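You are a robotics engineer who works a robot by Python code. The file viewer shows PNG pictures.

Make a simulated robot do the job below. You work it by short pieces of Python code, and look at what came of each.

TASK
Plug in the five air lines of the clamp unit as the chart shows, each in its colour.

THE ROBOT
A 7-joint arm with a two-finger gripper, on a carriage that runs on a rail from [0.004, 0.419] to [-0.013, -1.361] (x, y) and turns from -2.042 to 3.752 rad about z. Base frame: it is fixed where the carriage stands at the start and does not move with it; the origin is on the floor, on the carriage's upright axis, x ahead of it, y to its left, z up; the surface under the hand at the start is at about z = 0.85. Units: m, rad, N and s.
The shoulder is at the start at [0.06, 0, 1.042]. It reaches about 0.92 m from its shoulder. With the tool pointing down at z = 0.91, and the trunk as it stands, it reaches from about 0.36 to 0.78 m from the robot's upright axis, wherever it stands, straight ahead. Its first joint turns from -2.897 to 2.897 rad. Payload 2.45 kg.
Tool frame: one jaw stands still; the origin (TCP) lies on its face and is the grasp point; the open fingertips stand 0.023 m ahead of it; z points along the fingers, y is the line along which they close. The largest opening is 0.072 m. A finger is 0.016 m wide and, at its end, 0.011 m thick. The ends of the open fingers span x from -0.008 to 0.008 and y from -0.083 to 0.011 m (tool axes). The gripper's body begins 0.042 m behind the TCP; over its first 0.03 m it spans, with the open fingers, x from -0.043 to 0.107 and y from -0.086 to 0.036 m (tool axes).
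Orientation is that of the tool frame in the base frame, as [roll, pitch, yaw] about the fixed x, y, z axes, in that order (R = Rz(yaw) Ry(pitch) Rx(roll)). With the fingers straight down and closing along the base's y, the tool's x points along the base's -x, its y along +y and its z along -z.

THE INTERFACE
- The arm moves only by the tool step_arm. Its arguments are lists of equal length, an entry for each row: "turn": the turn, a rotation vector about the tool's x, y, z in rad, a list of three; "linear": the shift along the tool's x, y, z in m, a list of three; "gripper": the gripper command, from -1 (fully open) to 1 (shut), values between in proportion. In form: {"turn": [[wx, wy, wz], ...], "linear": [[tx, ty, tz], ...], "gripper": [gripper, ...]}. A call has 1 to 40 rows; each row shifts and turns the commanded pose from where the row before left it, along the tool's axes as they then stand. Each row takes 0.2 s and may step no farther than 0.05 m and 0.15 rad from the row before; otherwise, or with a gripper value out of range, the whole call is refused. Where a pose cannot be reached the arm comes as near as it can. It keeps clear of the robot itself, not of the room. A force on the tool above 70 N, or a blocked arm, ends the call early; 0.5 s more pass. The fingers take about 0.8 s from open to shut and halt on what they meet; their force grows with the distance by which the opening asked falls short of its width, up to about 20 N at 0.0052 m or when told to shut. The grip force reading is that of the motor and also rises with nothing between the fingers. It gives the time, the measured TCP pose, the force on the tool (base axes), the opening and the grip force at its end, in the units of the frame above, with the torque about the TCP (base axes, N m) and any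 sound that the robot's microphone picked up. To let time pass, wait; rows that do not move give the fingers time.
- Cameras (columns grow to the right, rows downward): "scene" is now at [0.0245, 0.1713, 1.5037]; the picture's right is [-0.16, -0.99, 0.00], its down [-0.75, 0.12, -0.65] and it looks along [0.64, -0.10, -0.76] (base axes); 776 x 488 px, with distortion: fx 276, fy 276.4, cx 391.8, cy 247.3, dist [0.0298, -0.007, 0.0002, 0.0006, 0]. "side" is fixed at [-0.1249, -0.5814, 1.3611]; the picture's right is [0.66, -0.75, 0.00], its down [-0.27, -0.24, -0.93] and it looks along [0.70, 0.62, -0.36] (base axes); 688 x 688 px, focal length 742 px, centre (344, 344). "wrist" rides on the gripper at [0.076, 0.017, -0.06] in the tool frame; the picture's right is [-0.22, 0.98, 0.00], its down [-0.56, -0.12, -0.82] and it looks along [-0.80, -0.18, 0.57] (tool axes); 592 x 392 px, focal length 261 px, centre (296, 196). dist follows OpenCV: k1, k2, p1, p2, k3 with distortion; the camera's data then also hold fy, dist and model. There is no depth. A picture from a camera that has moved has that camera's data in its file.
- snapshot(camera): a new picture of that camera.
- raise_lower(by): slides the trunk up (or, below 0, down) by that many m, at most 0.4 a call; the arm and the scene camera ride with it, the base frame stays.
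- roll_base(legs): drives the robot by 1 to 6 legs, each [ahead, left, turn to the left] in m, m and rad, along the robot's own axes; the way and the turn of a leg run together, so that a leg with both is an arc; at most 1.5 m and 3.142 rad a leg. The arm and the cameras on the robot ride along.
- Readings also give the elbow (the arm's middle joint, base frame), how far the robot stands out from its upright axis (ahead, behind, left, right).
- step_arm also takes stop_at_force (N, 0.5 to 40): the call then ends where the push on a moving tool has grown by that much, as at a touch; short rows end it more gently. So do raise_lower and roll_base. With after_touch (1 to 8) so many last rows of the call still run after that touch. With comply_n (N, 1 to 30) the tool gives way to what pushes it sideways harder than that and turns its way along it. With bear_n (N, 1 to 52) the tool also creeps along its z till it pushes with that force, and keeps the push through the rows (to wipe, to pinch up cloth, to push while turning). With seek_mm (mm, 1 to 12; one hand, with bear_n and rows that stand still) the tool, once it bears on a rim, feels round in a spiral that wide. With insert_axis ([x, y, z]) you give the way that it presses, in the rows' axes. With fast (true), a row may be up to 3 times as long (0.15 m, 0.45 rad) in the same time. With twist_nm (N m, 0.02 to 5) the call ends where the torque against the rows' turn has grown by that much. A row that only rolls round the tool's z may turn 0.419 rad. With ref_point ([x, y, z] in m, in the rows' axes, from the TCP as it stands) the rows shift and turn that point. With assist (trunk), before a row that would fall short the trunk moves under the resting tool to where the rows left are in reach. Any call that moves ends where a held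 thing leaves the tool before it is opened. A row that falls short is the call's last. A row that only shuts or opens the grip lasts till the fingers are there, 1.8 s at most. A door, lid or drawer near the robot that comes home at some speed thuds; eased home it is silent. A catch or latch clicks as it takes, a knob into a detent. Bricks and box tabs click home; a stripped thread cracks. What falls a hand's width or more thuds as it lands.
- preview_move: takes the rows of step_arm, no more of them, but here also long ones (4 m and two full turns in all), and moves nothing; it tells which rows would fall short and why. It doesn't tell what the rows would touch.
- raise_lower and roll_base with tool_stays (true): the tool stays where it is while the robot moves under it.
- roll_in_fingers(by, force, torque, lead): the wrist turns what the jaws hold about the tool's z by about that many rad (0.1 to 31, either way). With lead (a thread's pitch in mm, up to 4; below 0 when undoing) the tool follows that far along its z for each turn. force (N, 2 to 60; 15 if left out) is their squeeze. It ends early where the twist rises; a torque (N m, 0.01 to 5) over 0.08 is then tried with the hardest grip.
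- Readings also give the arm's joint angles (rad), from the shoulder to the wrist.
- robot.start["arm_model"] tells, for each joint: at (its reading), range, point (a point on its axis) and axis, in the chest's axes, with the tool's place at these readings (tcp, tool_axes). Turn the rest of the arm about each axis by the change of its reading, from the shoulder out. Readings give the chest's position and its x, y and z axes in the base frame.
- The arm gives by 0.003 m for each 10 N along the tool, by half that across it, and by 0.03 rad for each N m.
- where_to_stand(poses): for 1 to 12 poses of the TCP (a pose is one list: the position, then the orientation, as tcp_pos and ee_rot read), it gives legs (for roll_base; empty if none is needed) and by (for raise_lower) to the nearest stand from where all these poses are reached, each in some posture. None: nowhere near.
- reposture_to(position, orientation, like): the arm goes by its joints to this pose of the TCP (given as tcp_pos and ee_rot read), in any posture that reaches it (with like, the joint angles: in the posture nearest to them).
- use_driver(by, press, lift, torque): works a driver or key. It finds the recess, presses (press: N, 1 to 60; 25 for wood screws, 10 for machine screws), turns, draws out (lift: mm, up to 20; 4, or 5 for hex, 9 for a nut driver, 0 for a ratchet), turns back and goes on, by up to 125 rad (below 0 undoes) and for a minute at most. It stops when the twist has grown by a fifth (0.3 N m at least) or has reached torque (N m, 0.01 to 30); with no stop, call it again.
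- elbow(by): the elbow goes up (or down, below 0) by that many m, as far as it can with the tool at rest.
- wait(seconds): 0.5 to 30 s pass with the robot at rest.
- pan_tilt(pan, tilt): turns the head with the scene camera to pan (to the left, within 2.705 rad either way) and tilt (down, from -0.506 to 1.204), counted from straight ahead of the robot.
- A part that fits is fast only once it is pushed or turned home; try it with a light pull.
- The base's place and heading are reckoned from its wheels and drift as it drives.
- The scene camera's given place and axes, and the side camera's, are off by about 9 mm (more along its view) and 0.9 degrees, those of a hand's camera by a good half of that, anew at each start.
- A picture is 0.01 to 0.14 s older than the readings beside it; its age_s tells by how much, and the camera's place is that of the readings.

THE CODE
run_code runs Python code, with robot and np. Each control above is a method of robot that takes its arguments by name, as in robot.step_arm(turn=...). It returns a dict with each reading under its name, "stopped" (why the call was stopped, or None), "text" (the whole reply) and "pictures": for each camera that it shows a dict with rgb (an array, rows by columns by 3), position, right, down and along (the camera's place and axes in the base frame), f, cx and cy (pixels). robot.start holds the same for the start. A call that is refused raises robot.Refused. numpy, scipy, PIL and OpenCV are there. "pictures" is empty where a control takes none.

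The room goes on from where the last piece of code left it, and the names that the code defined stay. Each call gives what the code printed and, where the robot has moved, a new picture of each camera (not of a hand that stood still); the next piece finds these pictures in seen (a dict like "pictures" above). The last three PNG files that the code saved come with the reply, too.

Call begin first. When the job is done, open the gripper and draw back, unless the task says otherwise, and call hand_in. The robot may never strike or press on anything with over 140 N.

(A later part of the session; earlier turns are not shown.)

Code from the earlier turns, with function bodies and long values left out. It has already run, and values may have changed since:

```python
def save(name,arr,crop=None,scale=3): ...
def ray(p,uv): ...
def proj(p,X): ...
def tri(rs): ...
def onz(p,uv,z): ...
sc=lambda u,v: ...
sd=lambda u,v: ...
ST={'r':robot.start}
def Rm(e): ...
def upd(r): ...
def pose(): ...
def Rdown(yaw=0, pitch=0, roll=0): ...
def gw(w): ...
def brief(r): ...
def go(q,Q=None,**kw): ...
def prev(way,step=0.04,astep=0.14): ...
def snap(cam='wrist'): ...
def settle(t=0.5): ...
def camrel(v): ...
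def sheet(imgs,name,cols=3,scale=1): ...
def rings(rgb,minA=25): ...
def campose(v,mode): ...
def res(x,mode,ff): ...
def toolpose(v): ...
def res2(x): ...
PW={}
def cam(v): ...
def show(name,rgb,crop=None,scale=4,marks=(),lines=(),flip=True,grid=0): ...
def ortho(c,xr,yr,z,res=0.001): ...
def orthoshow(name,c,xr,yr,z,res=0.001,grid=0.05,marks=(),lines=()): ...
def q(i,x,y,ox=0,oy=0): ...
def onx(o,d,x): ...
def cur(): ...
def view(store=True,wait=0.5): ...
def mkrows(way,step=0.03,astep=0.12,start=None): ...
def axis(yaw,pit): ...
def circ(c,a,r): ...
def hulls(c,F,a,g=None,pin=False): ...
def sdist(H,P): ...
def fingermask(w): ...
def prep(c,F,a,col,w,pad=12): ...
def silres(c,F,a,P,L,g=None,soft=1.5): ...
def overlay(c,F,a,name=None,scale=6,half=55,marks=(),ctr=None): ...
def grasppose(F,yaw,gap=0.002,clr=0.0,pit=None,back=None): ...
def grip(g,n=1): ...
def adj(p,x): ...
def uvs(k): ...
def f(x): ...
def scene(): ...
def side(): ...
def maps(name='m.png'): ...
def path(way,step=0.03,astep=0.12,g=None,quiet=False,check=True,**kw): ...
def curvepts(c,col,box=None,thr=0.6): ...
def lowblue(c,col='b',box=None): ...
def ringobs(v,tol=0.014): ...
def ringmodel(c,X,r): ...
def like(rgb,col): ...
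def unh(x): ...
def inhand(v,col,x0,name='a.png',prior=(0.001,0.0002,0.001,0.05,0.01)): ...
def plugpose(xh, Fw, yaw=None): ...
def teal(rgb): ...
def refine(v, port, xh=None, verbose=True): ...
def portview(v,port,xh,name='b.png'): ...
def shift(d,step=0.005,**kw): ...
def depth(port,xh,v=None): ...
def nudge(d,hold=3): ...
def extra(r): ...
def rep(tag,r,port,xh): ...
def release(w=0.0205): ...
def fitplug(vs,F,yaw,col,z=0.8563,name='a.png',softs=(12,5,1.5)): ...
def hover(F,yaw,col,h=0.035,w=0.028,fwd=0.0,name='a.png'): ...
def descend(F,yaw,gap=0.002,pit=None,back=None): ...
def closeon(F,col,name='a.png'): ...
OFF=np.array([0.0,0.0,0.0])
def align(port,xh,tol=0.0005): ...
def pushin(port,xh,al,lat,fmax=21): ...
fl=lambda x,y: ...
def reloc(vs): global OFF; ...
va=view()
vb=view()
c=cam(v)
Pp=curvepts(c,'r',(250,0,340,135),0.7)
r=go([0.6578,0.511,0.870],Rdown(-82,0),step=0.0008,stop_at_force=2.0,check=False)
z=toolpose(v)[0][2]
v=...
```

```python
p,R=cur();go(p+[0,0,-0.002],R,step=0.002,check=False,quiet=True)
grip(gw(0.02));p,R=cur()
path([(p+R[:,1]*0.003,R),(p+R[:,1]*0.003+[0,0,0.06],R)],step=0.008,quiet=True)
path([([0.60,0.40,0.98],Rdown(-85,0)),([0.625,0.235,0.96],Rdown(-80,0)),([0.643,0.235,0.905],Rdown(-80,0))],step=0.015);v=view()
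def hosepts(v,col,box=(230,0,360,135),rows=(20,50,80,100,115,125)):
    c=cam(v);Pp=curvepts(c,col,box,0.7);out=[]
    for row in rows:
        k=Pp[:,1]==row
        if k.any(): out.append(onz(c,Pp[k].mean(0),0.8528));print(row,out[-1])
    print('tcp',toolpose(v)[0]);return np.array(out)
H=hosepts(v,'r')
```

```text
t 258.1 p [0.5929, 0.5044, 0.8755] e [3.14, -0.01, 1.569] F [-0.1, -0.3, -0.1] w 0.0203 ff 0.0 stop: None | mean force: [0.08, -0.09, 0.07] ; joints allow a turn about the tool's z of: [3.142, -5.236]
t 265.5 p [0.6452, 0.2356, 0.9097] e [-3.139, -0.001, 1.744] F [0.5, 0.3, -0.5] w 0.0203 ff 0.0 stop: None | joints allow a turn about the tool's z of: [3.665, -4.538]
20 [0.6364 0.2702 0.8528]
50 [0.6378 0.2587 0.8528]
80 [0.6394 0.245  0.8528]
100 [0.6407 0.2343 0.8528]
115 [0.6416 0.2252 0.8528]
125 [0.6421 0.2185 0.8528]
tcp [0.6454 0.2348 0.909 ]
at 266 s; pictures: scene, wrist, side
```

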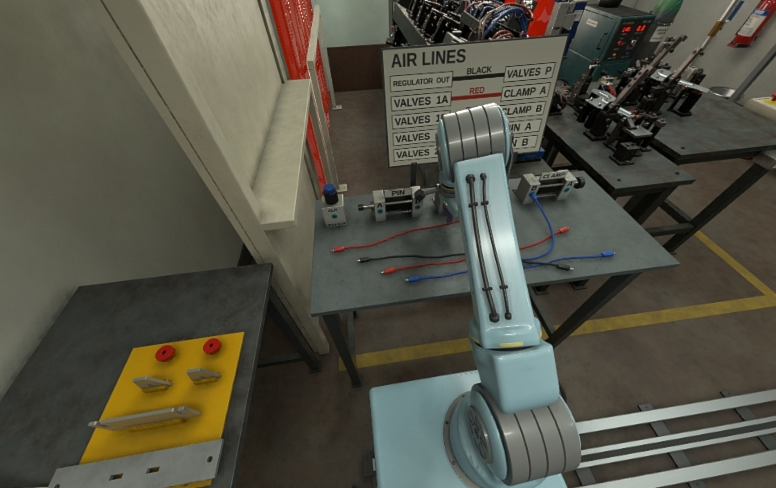

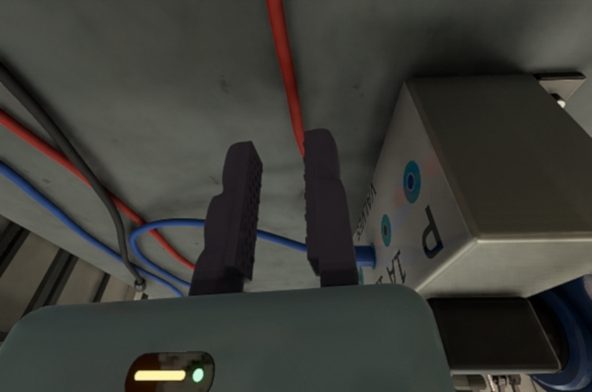

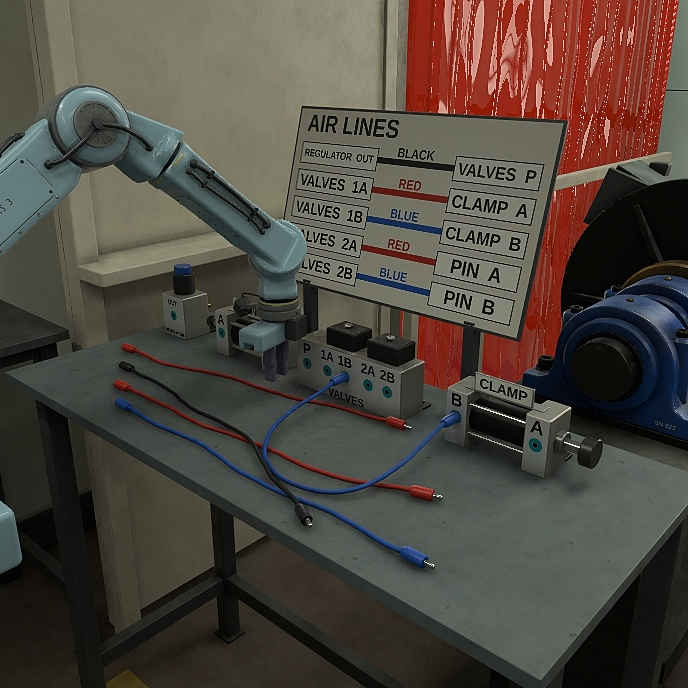

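```python
go([0.647,0.233,0.879],Rdown(-83,0),step=0.004,stop_at_force=3);view()
r=go([0.647,0.233,0.870],Rdown(-83,0),step=0.0008,stop_at_force=2.0,check=False,quiet=True);v=view();z=toolpose(v)[0][2];print(z)
if z<0.8752:
    grip(gw(0.002));v=view();brief(ST['r'])
    p,R=cur()
    path([(p+[0,0,0.004],R),([0.600,0.230,p[2]+0.004],Rdown(-97,0))],step=0.003);v=view()
maps()
```

```text
t 268.1 p [0.6449, 0.232, 0.8767] e [-3.141, 0.0, 1.697] F [-0.4, 0.1, -0.2] w 0.0203 ff 0.0 stop: None | joints allow a turn about the tool's z of: [3.665, -4.538]
t 270.6 p [0.6479, 0.2323, 0.8734] e [-3.141, -0.001, 1.691] F [0.4, -0.6, 0.1] w 0.0203 ff 0.1 stop: stopped in row 7: the force on the tool changed by as much as was asked; the commanded pose now lies on the row's line, as far along as the tool got | joints allow a turn about the tool's z of: [3.665, -4.538] ; stopped in row 7: the force on the tool changed by as much as was asked; the commanded pose now lies on the row's line, as far along as the tool got
0.8732897259728806
t 271.6 p [0.648, 0.2323, 0.8734] e [-3.141, -0.001, 1.691] F [0.8, -0.8, -0.1] w 0.0056 ff 8.2 stop: None | mean force: [-0.12, 0.02, 0.23] ; joints allow a turn about the tool's z of: [3.665, -4.538]
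t 272.1 p [0.648, 0.2323, 0.8734] e [-3.141, -0.001, 1.691] F [1.2, 0.1, 0.5] w 0.0056 ff 8.1 stop: None | mean force: [0.22, 0.22, 0.05]
t 276.0 p [0.599, 0.2302, 0.8784] e [3.137, 0.003, 1.449] F [0.1, -0.7, 0.1] w 0.0056 ff 8.4 stop: None | joints allow a turn about the tool's z of: [3.665, -4.887]
at 277 s; pictures: scene, wrist, side, m.png
```

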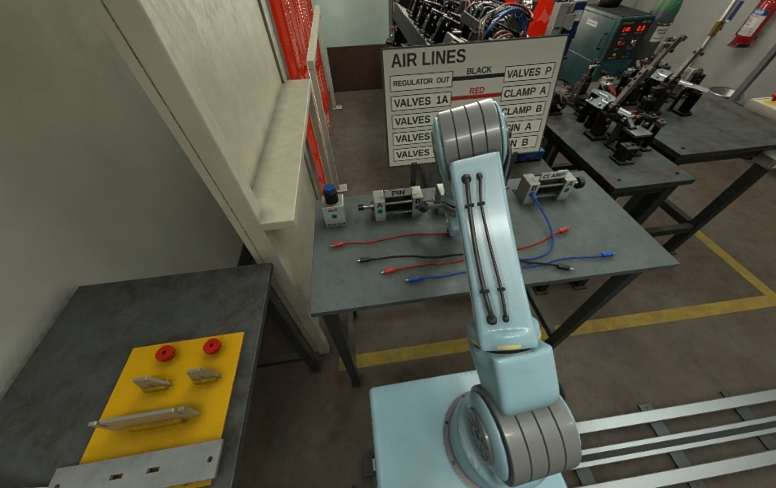

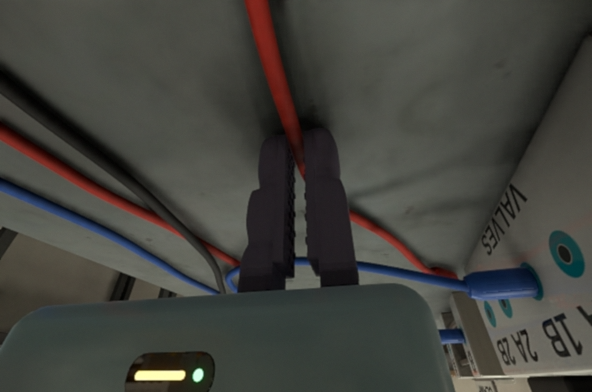

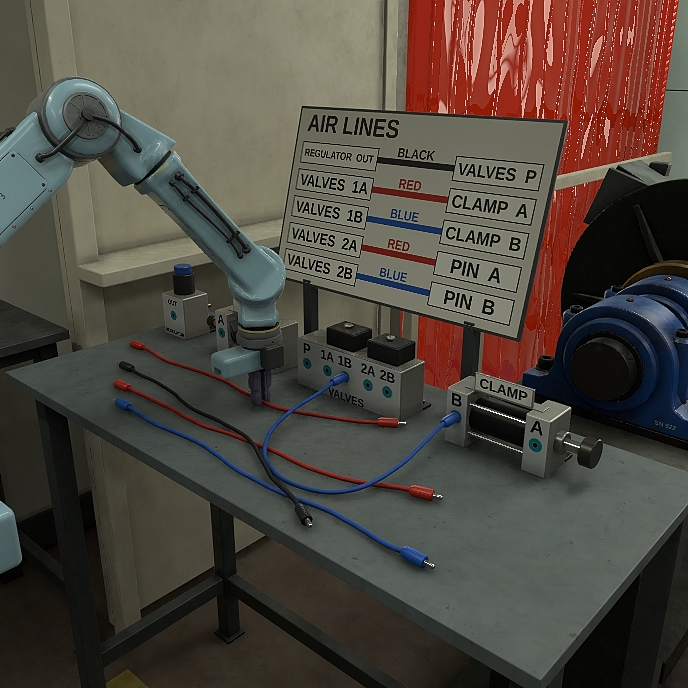

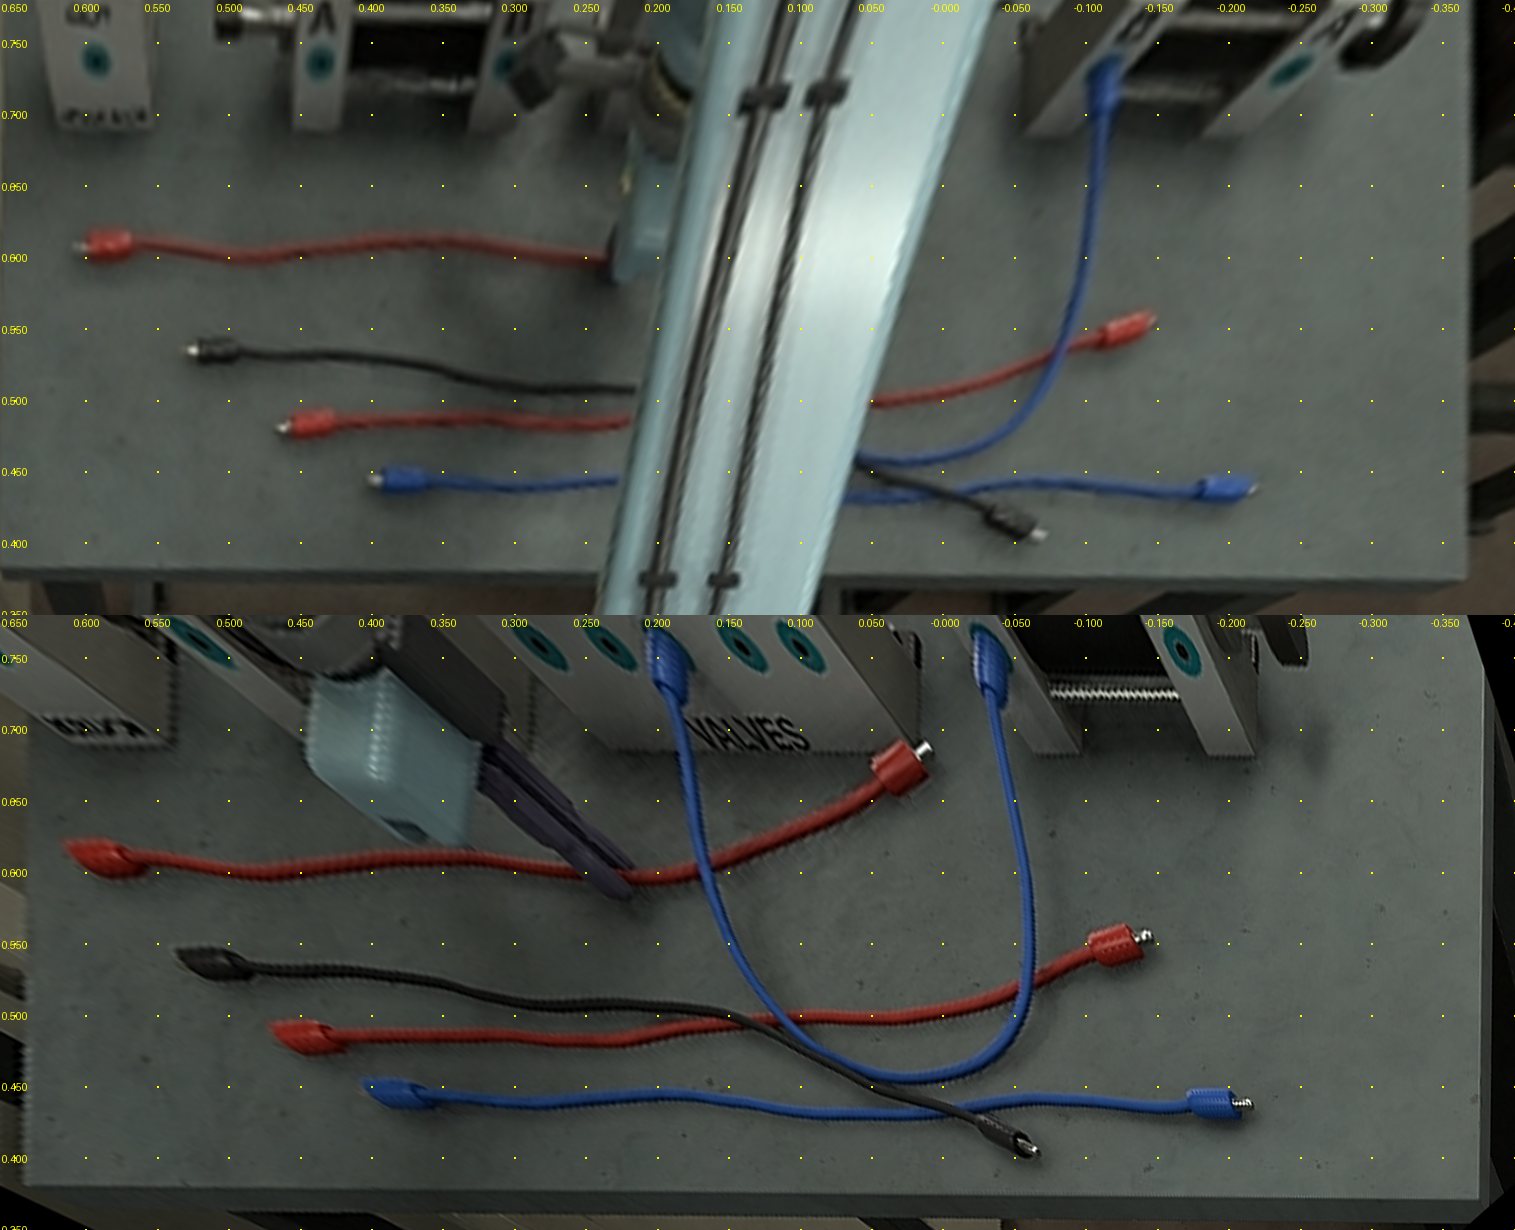

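```python
p,R=cur();z=p[2];Q=Rdown(-100,0)
path([([0.595,0.252,z],Q),([0.595,0.205,z],Q),([0.595,0.252,z],Q),([0.595,0.205,z],Q)],step=0.005);v=view()
maps()
```

```text
t 283.9 p [0.5948, 0.2051, 0.8781] e [3.14, 0.001, 1.397] F [-0.6, 0.6, -0.3] w 0.0056 ff 8.1 stop: None | joints allow a turn about the tool's z of: [3.491, -4.887]
at 284 s; pictures: scene, wrist, side, m.png
```

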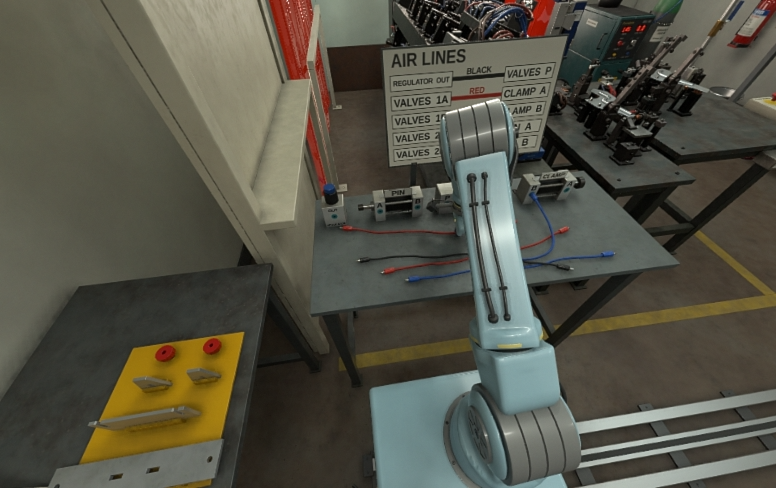

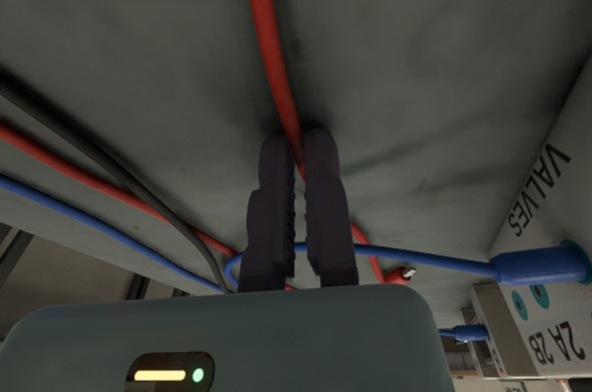

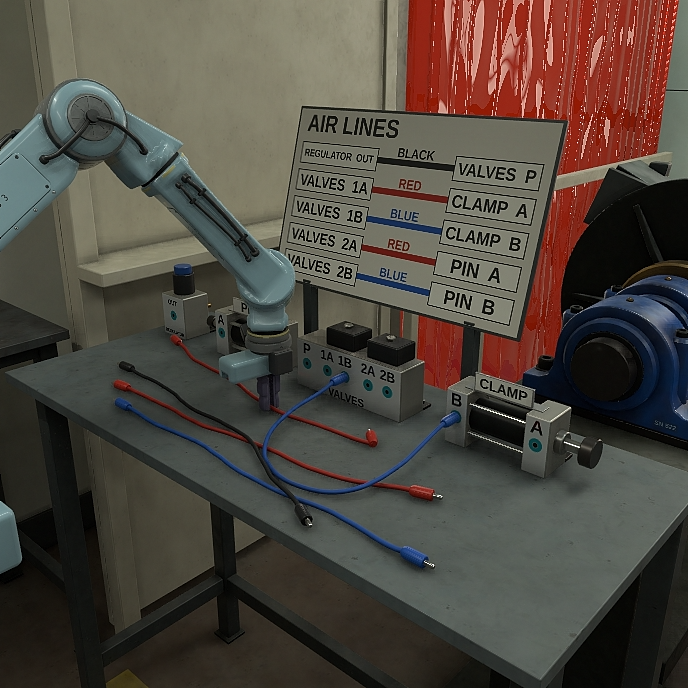

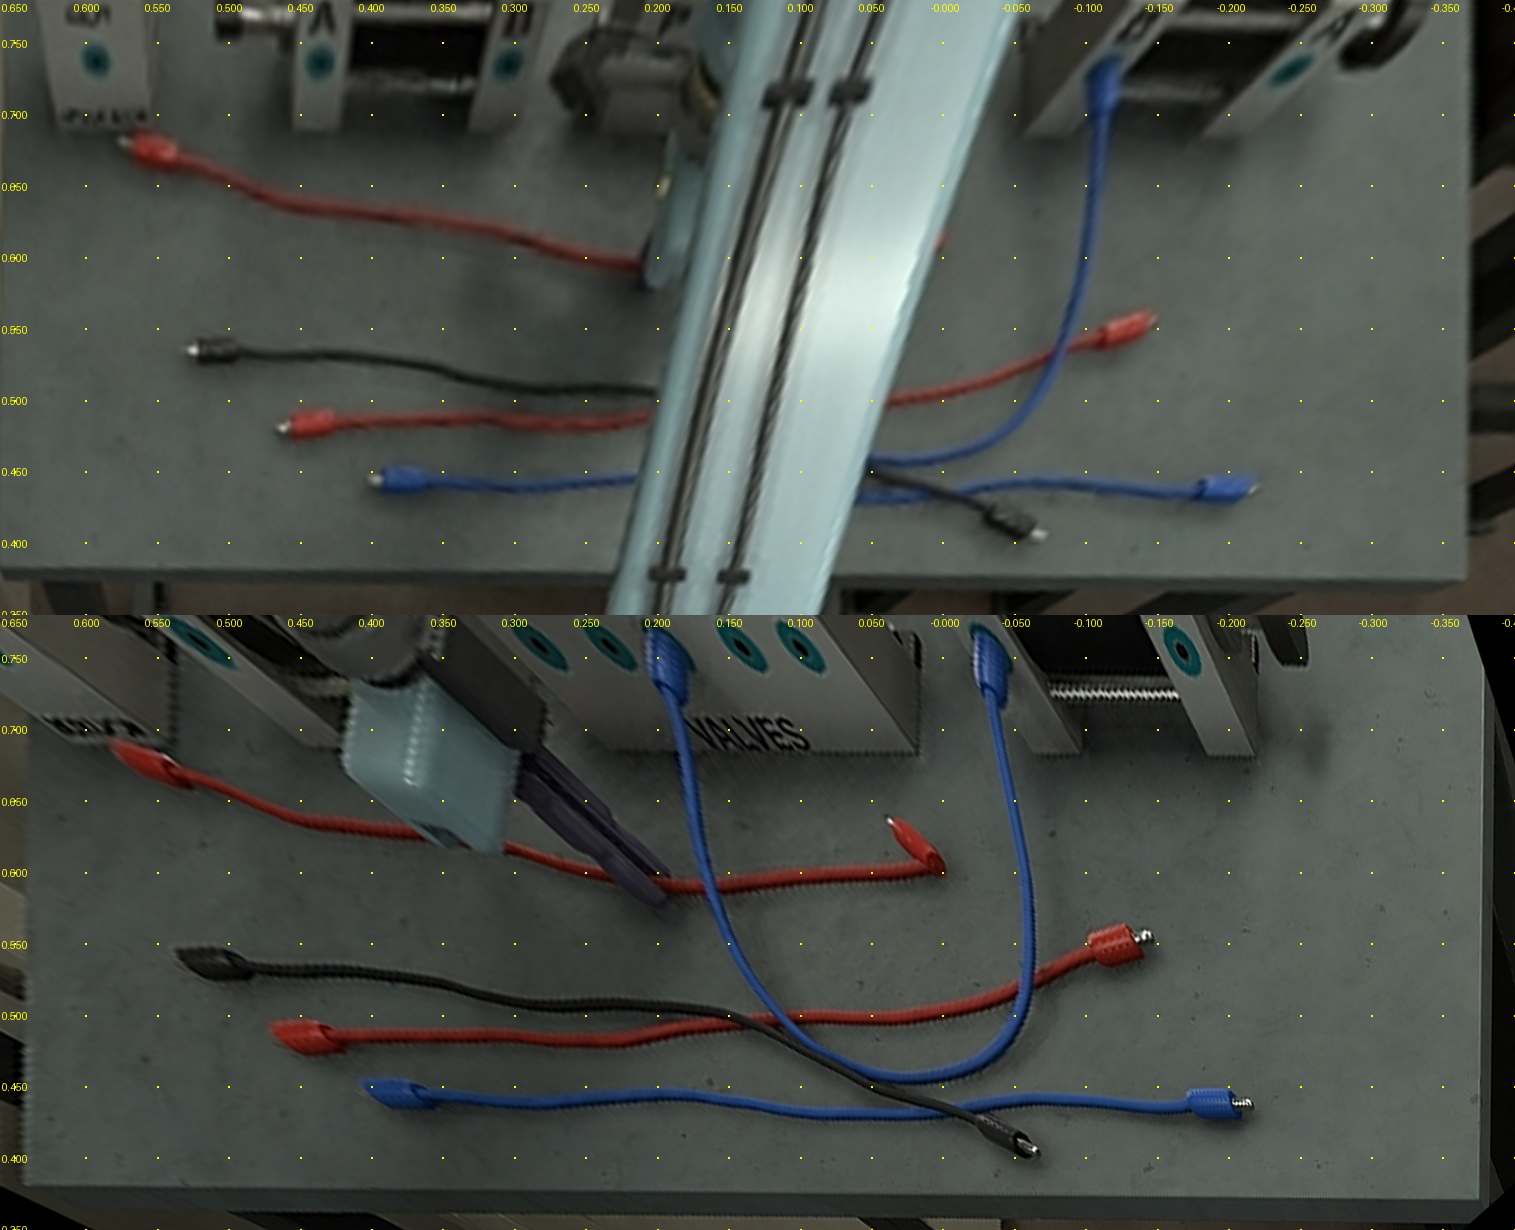

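```python
Q=Rdown(-87,0)
path([([0.582,0.215,z],Q),([0.580,0.245,z],Q)],step=0.003);v=view()
maps()
```

```text
t 288.1 p [0.5799, 0.2431, 0.8781] e [-3.14, 0.003, 1.619] F [0.4, 0.6, -0.2] w 0.0056 ff 8.2 stop: None | joints allow a turn about the tool's z of: [3.84, -4.887]
at 289 s; pictures: scene, wrist, side, m.png
```

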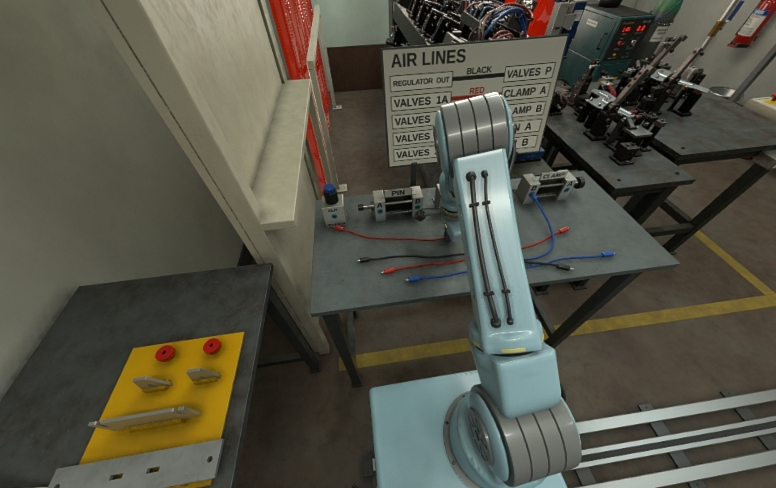

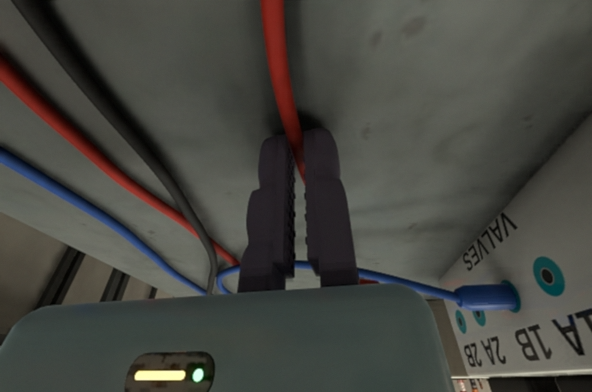

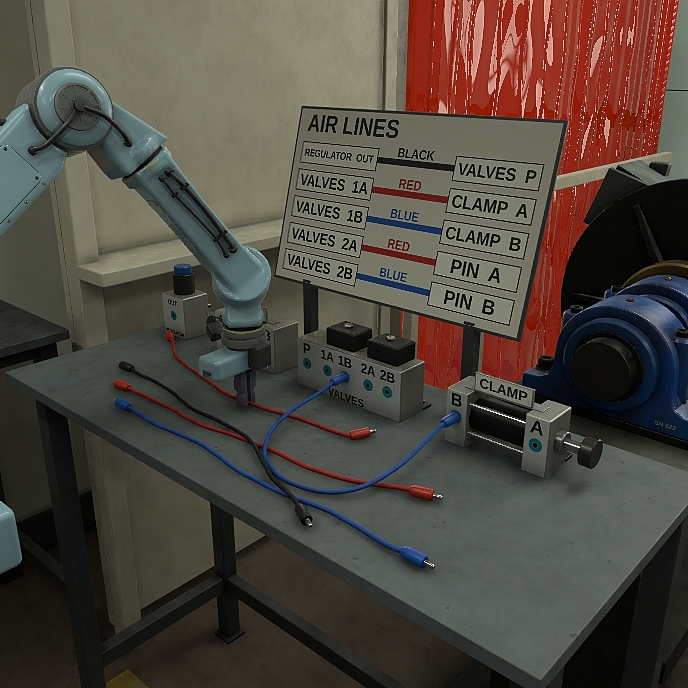

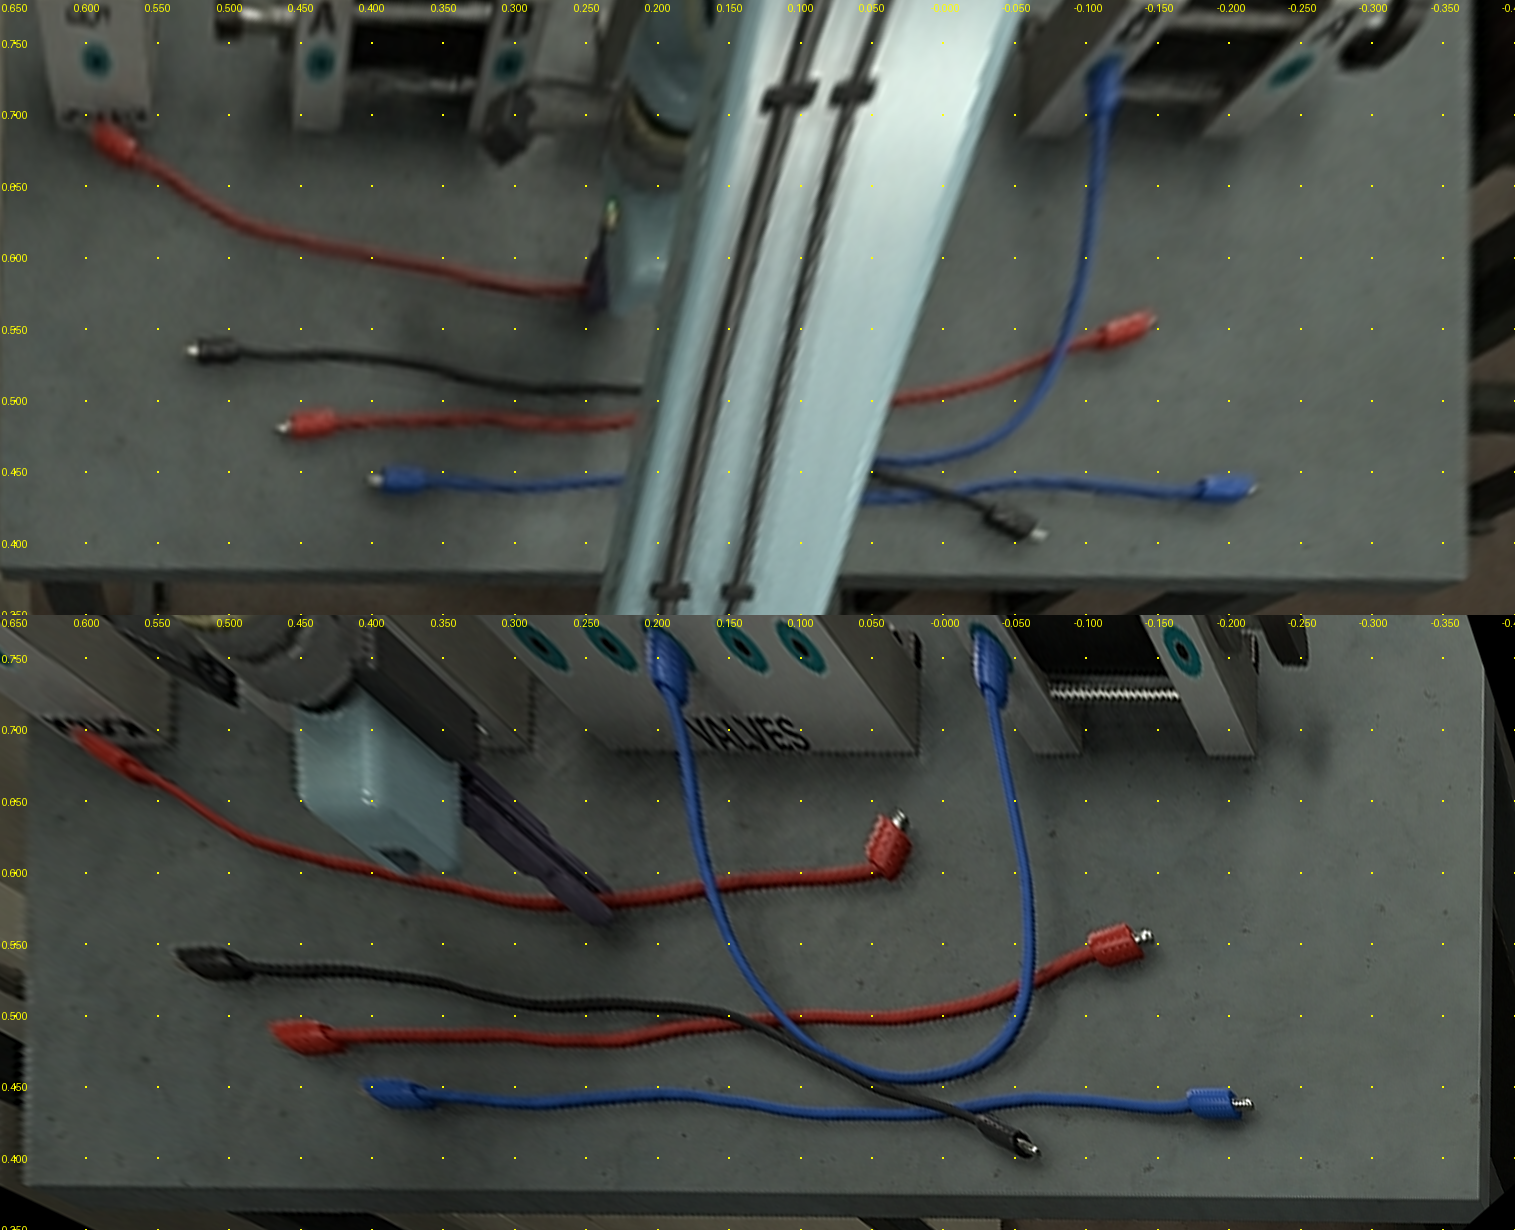

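```python
path([([0.574,0.262,z],Rdown(-82,0))],step=0.003,quiet=True);view()
p,R=cur();go(p+[0,0,-0.003],R,step=0.002,check=False,quiet=True)
grip(gw(0.02));view();p,R=cur()
path([(p+R[:,1]*0.003,R),(p+R[:,1]*0.003+[0,0,0.08],R)],step=0.008,quiet=True)
path([([0.60,0.10,0.98],Rdown(-60,10)),([0.625,0.035,0.945],Rdown(-45,10))],step=0.015,g=gw(0.028));v=view()
orthoshow('a.png',cam(v),(0.56,0.68),(-0.02,0.12),0.856,0.0002,0.01)
maps()
```

```text
t 292.1 p [0.5759, 0.2618, 0.8742] e [-3.138, 0.001, 1.71] F [-0.2, -0.8, 0.7] w 0.0206 ff 0.1 stop: None | mean force: [-0.23, -0.35, 0.07] ; joints allow a turn about the tool's z of: [3.84, -4.887]
t 299.4 p [0.6273, 0.0371, 0.9425] e [3.139, 0.17, 2.359] F [0.4, -0.2, -0.1] w 0.0274 ff 0.1 stop: None | joints allow a turn about the tool's z of: [4.538, -3.491]
at 300 s; pictures: scene, wrist, side, a.png, m.png
```

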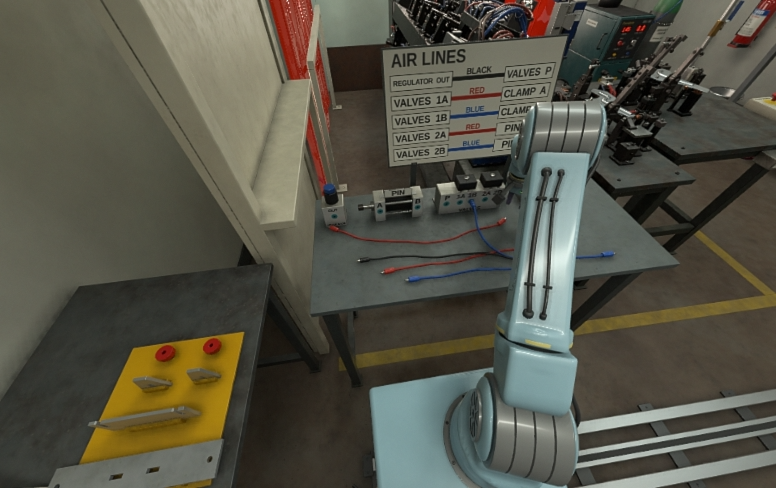

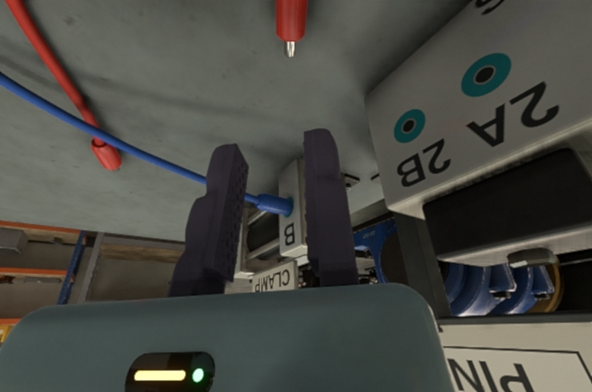

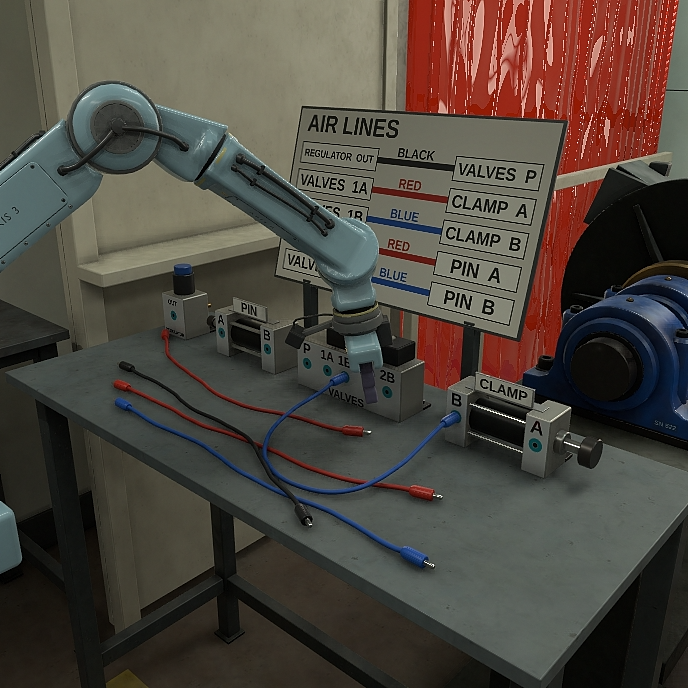

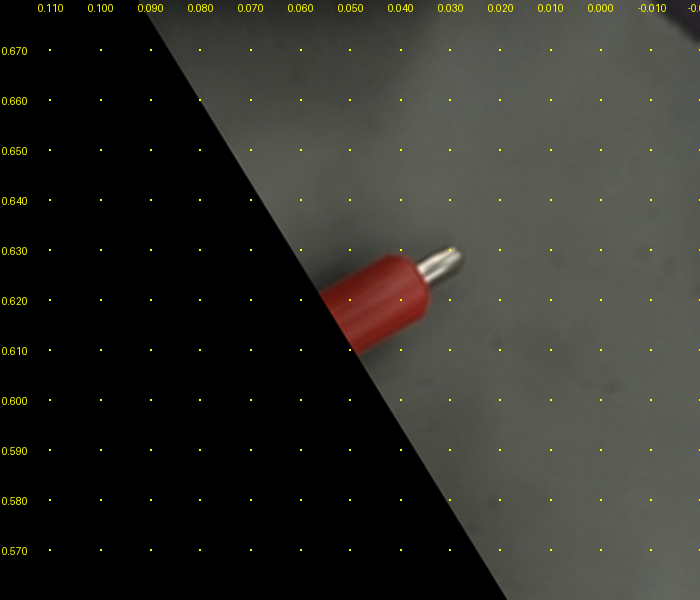

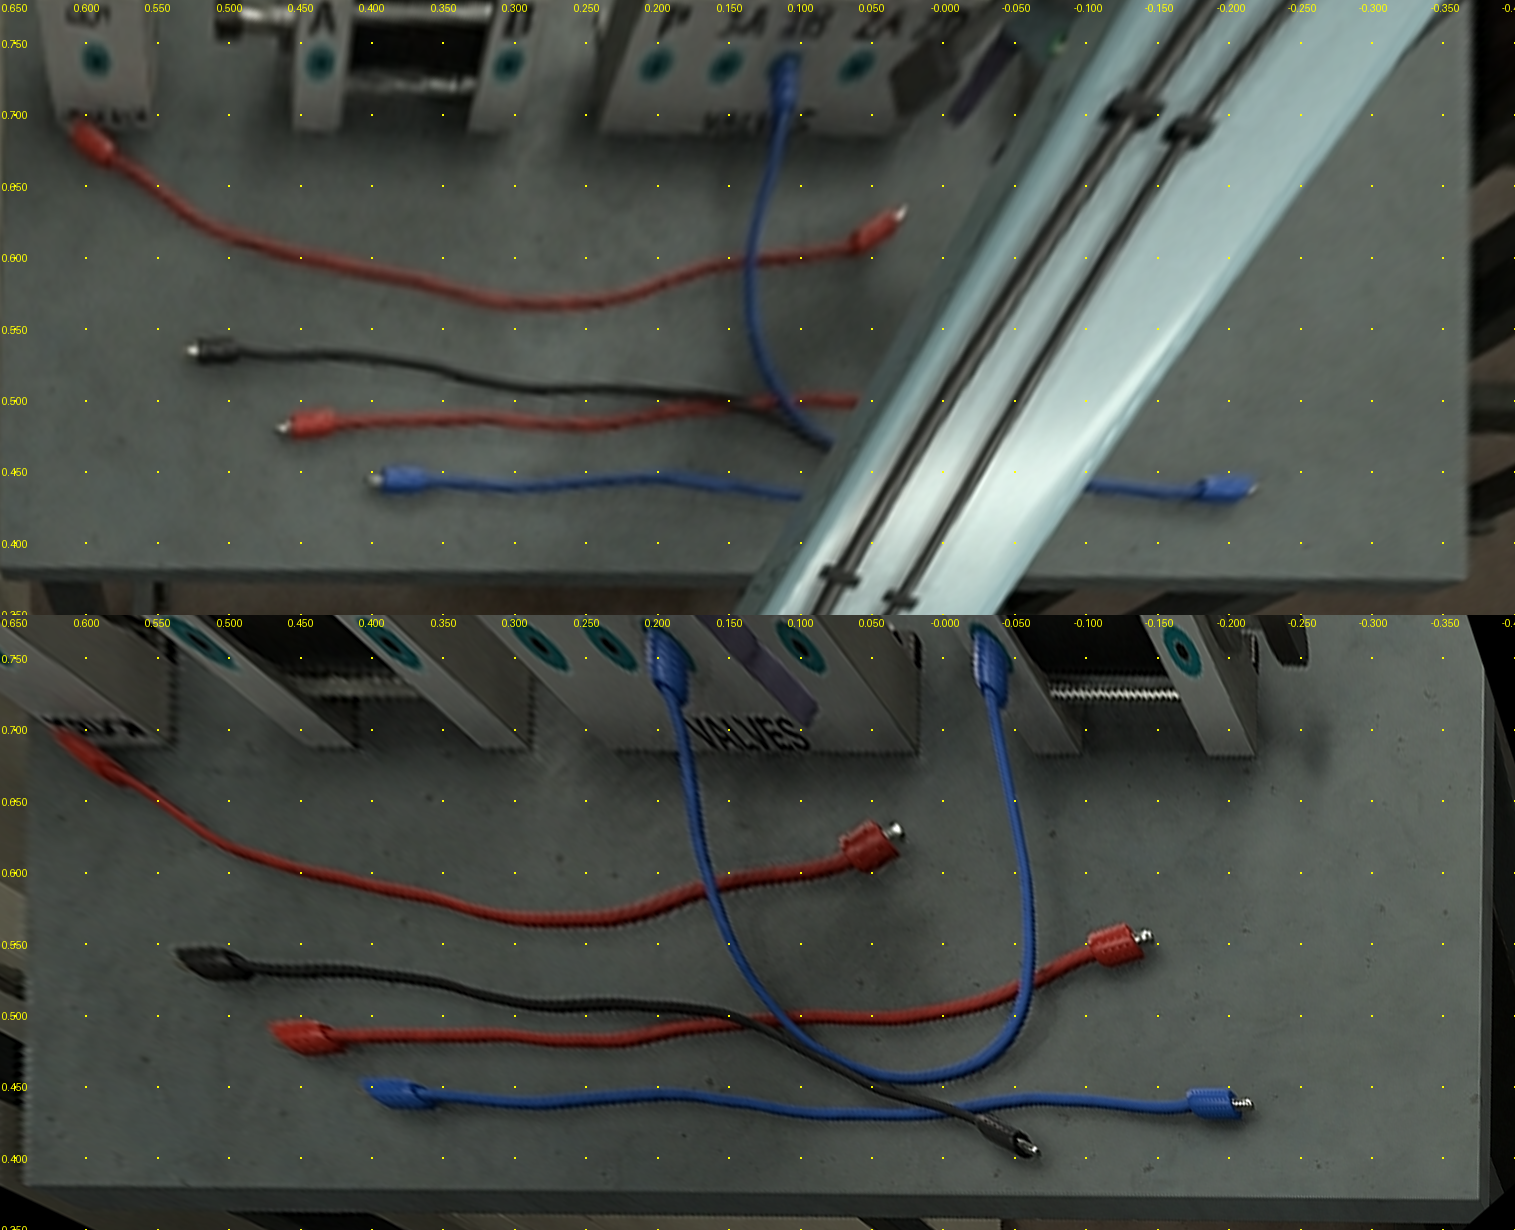

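```python
Fp,yp=hover(np.array([0.6232,0.0378,0.8563]),-58,'r',h=0.04,fwd=0.0,name='b.png')
Fp2,yp2=hover(Fp,yp,'r',h=0.026,fwd=0.006,name='c.png')
Fp=(Fp+Fp2)/2;yp=(yp+yp2)/2
if descend(Fp,yp): xe,xf,vg=closeon(Fp,'r')
```

```text
plug [0.6227 0.0386 0.8563] yaw -61.4 cost 20.2
plug [0.6219 0.0377 0.8563] yaw -63.2 cost 33.3
before touch [-1.0024  0.3262  4.4748]
t 307.8 p [0.6183, 0.0628, 0.8743] e [3.141, 0.279, 2.055] F [0.9, -0.1, 0.6] w 0.0274 ff 0.0 stop: stopped in row 9: the force on the tool changed by as much as was asked; the commanded pose now lies on the row's line, as far along as the tool got | joints allow a turn about the tool's z of: [3.491, -4.189] ; stopped in row 9: the force on the tool changed by as much as was asked; the commanded pose now lies on the row's line, as far along as the tool got
at touch [-1.3379 -0.4947  0.0995]
t 309.1 p [0.6183, 0.0628, 0.8743] e [3.14, 0.282, 2.045] F [-0.2, -0.4, 0.2] w 0.0137 ff 19.9 stop: None | mean force: [-0.33, 0.07, 0.37] ; joints allow a turn about the tool's z of: [3.491, -4.189]
expected in hand [-0.0183 -0.0068  0.0243] 16.10478813308404
in hand F [-0.0188 -0.0066  0.0243] pitch 16.1 yaw 0.0 cost 9.4
at 310 s; pictures: scene, wrist, side, b.png, c.png, a.png
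```

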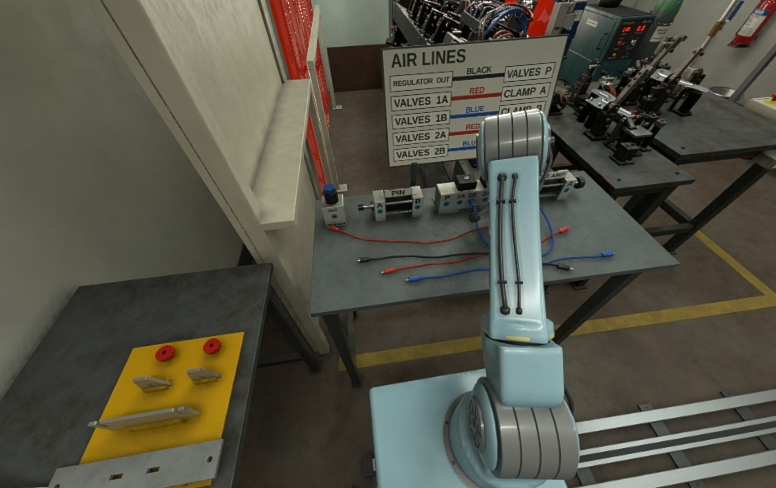

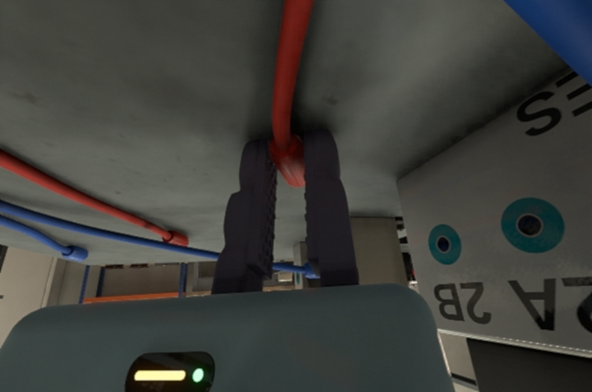

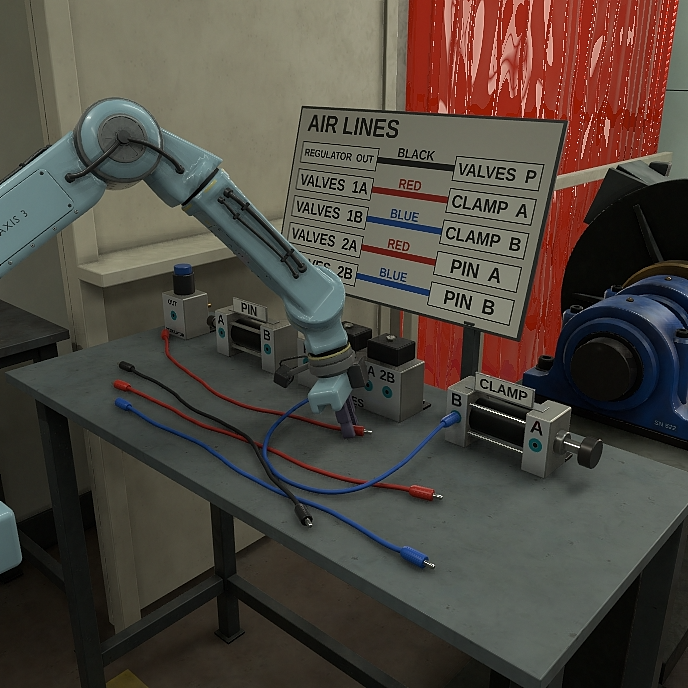

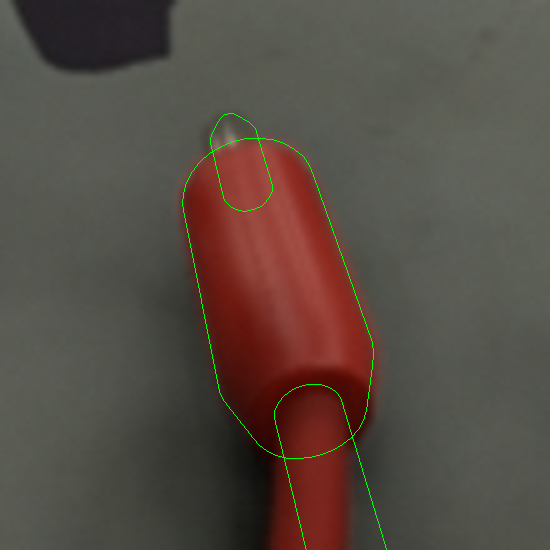

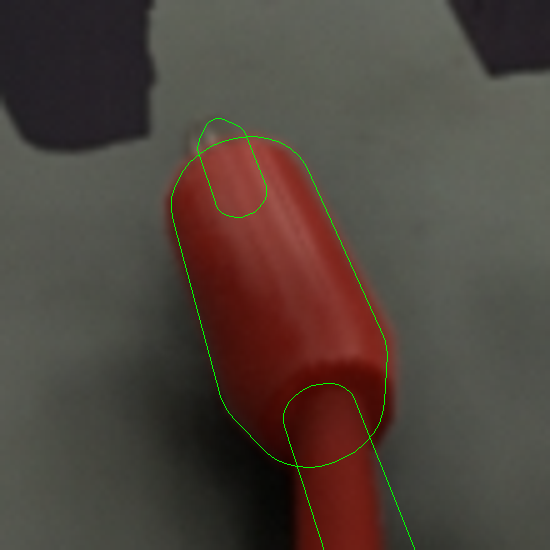

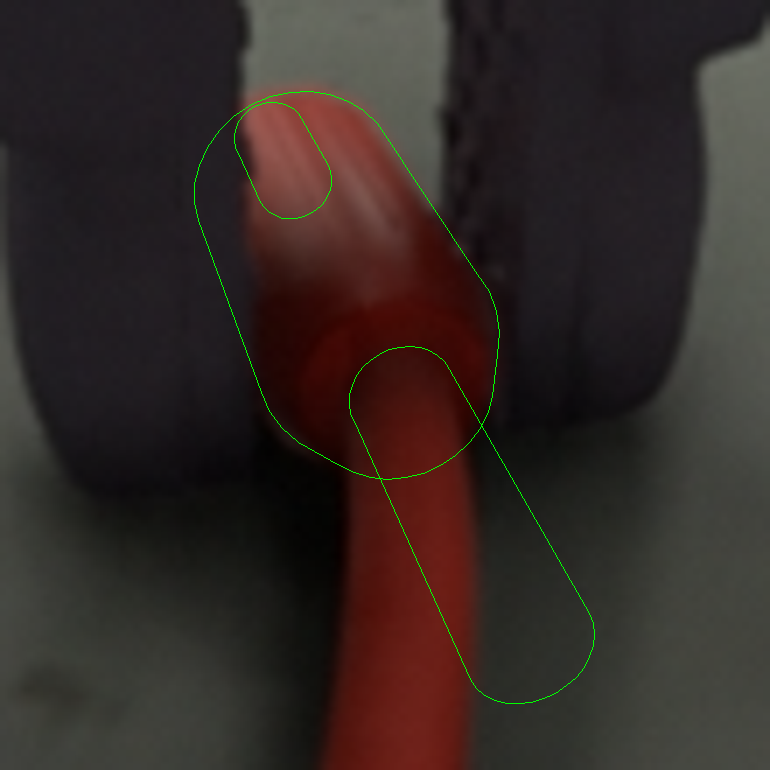

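```python
xh=(xe+xf)/2;xh[1]=-0.0067;xh[4]=0
p,R=cur()
path([(p+[0,0,0.008],R),([0.575,0.01,0.884],Rdown(-70,16)),([0.575,-0.028,0.886],Rdown(-70,16))],step=0.005,stop_at_force=5);v=view()
maps()
```

```text
t 314.8 p [0.5772, -0.0275, 0.8851] e [3.137, 0.283, 1.921] F [0.3, -0.6, 0.1] w 0.0137 ff 19.6 stop: None | joints allow a turn about the tool's z of: [3.665, -4.189]
at 315 s; pictures: scene, wrist, side, m.png
```

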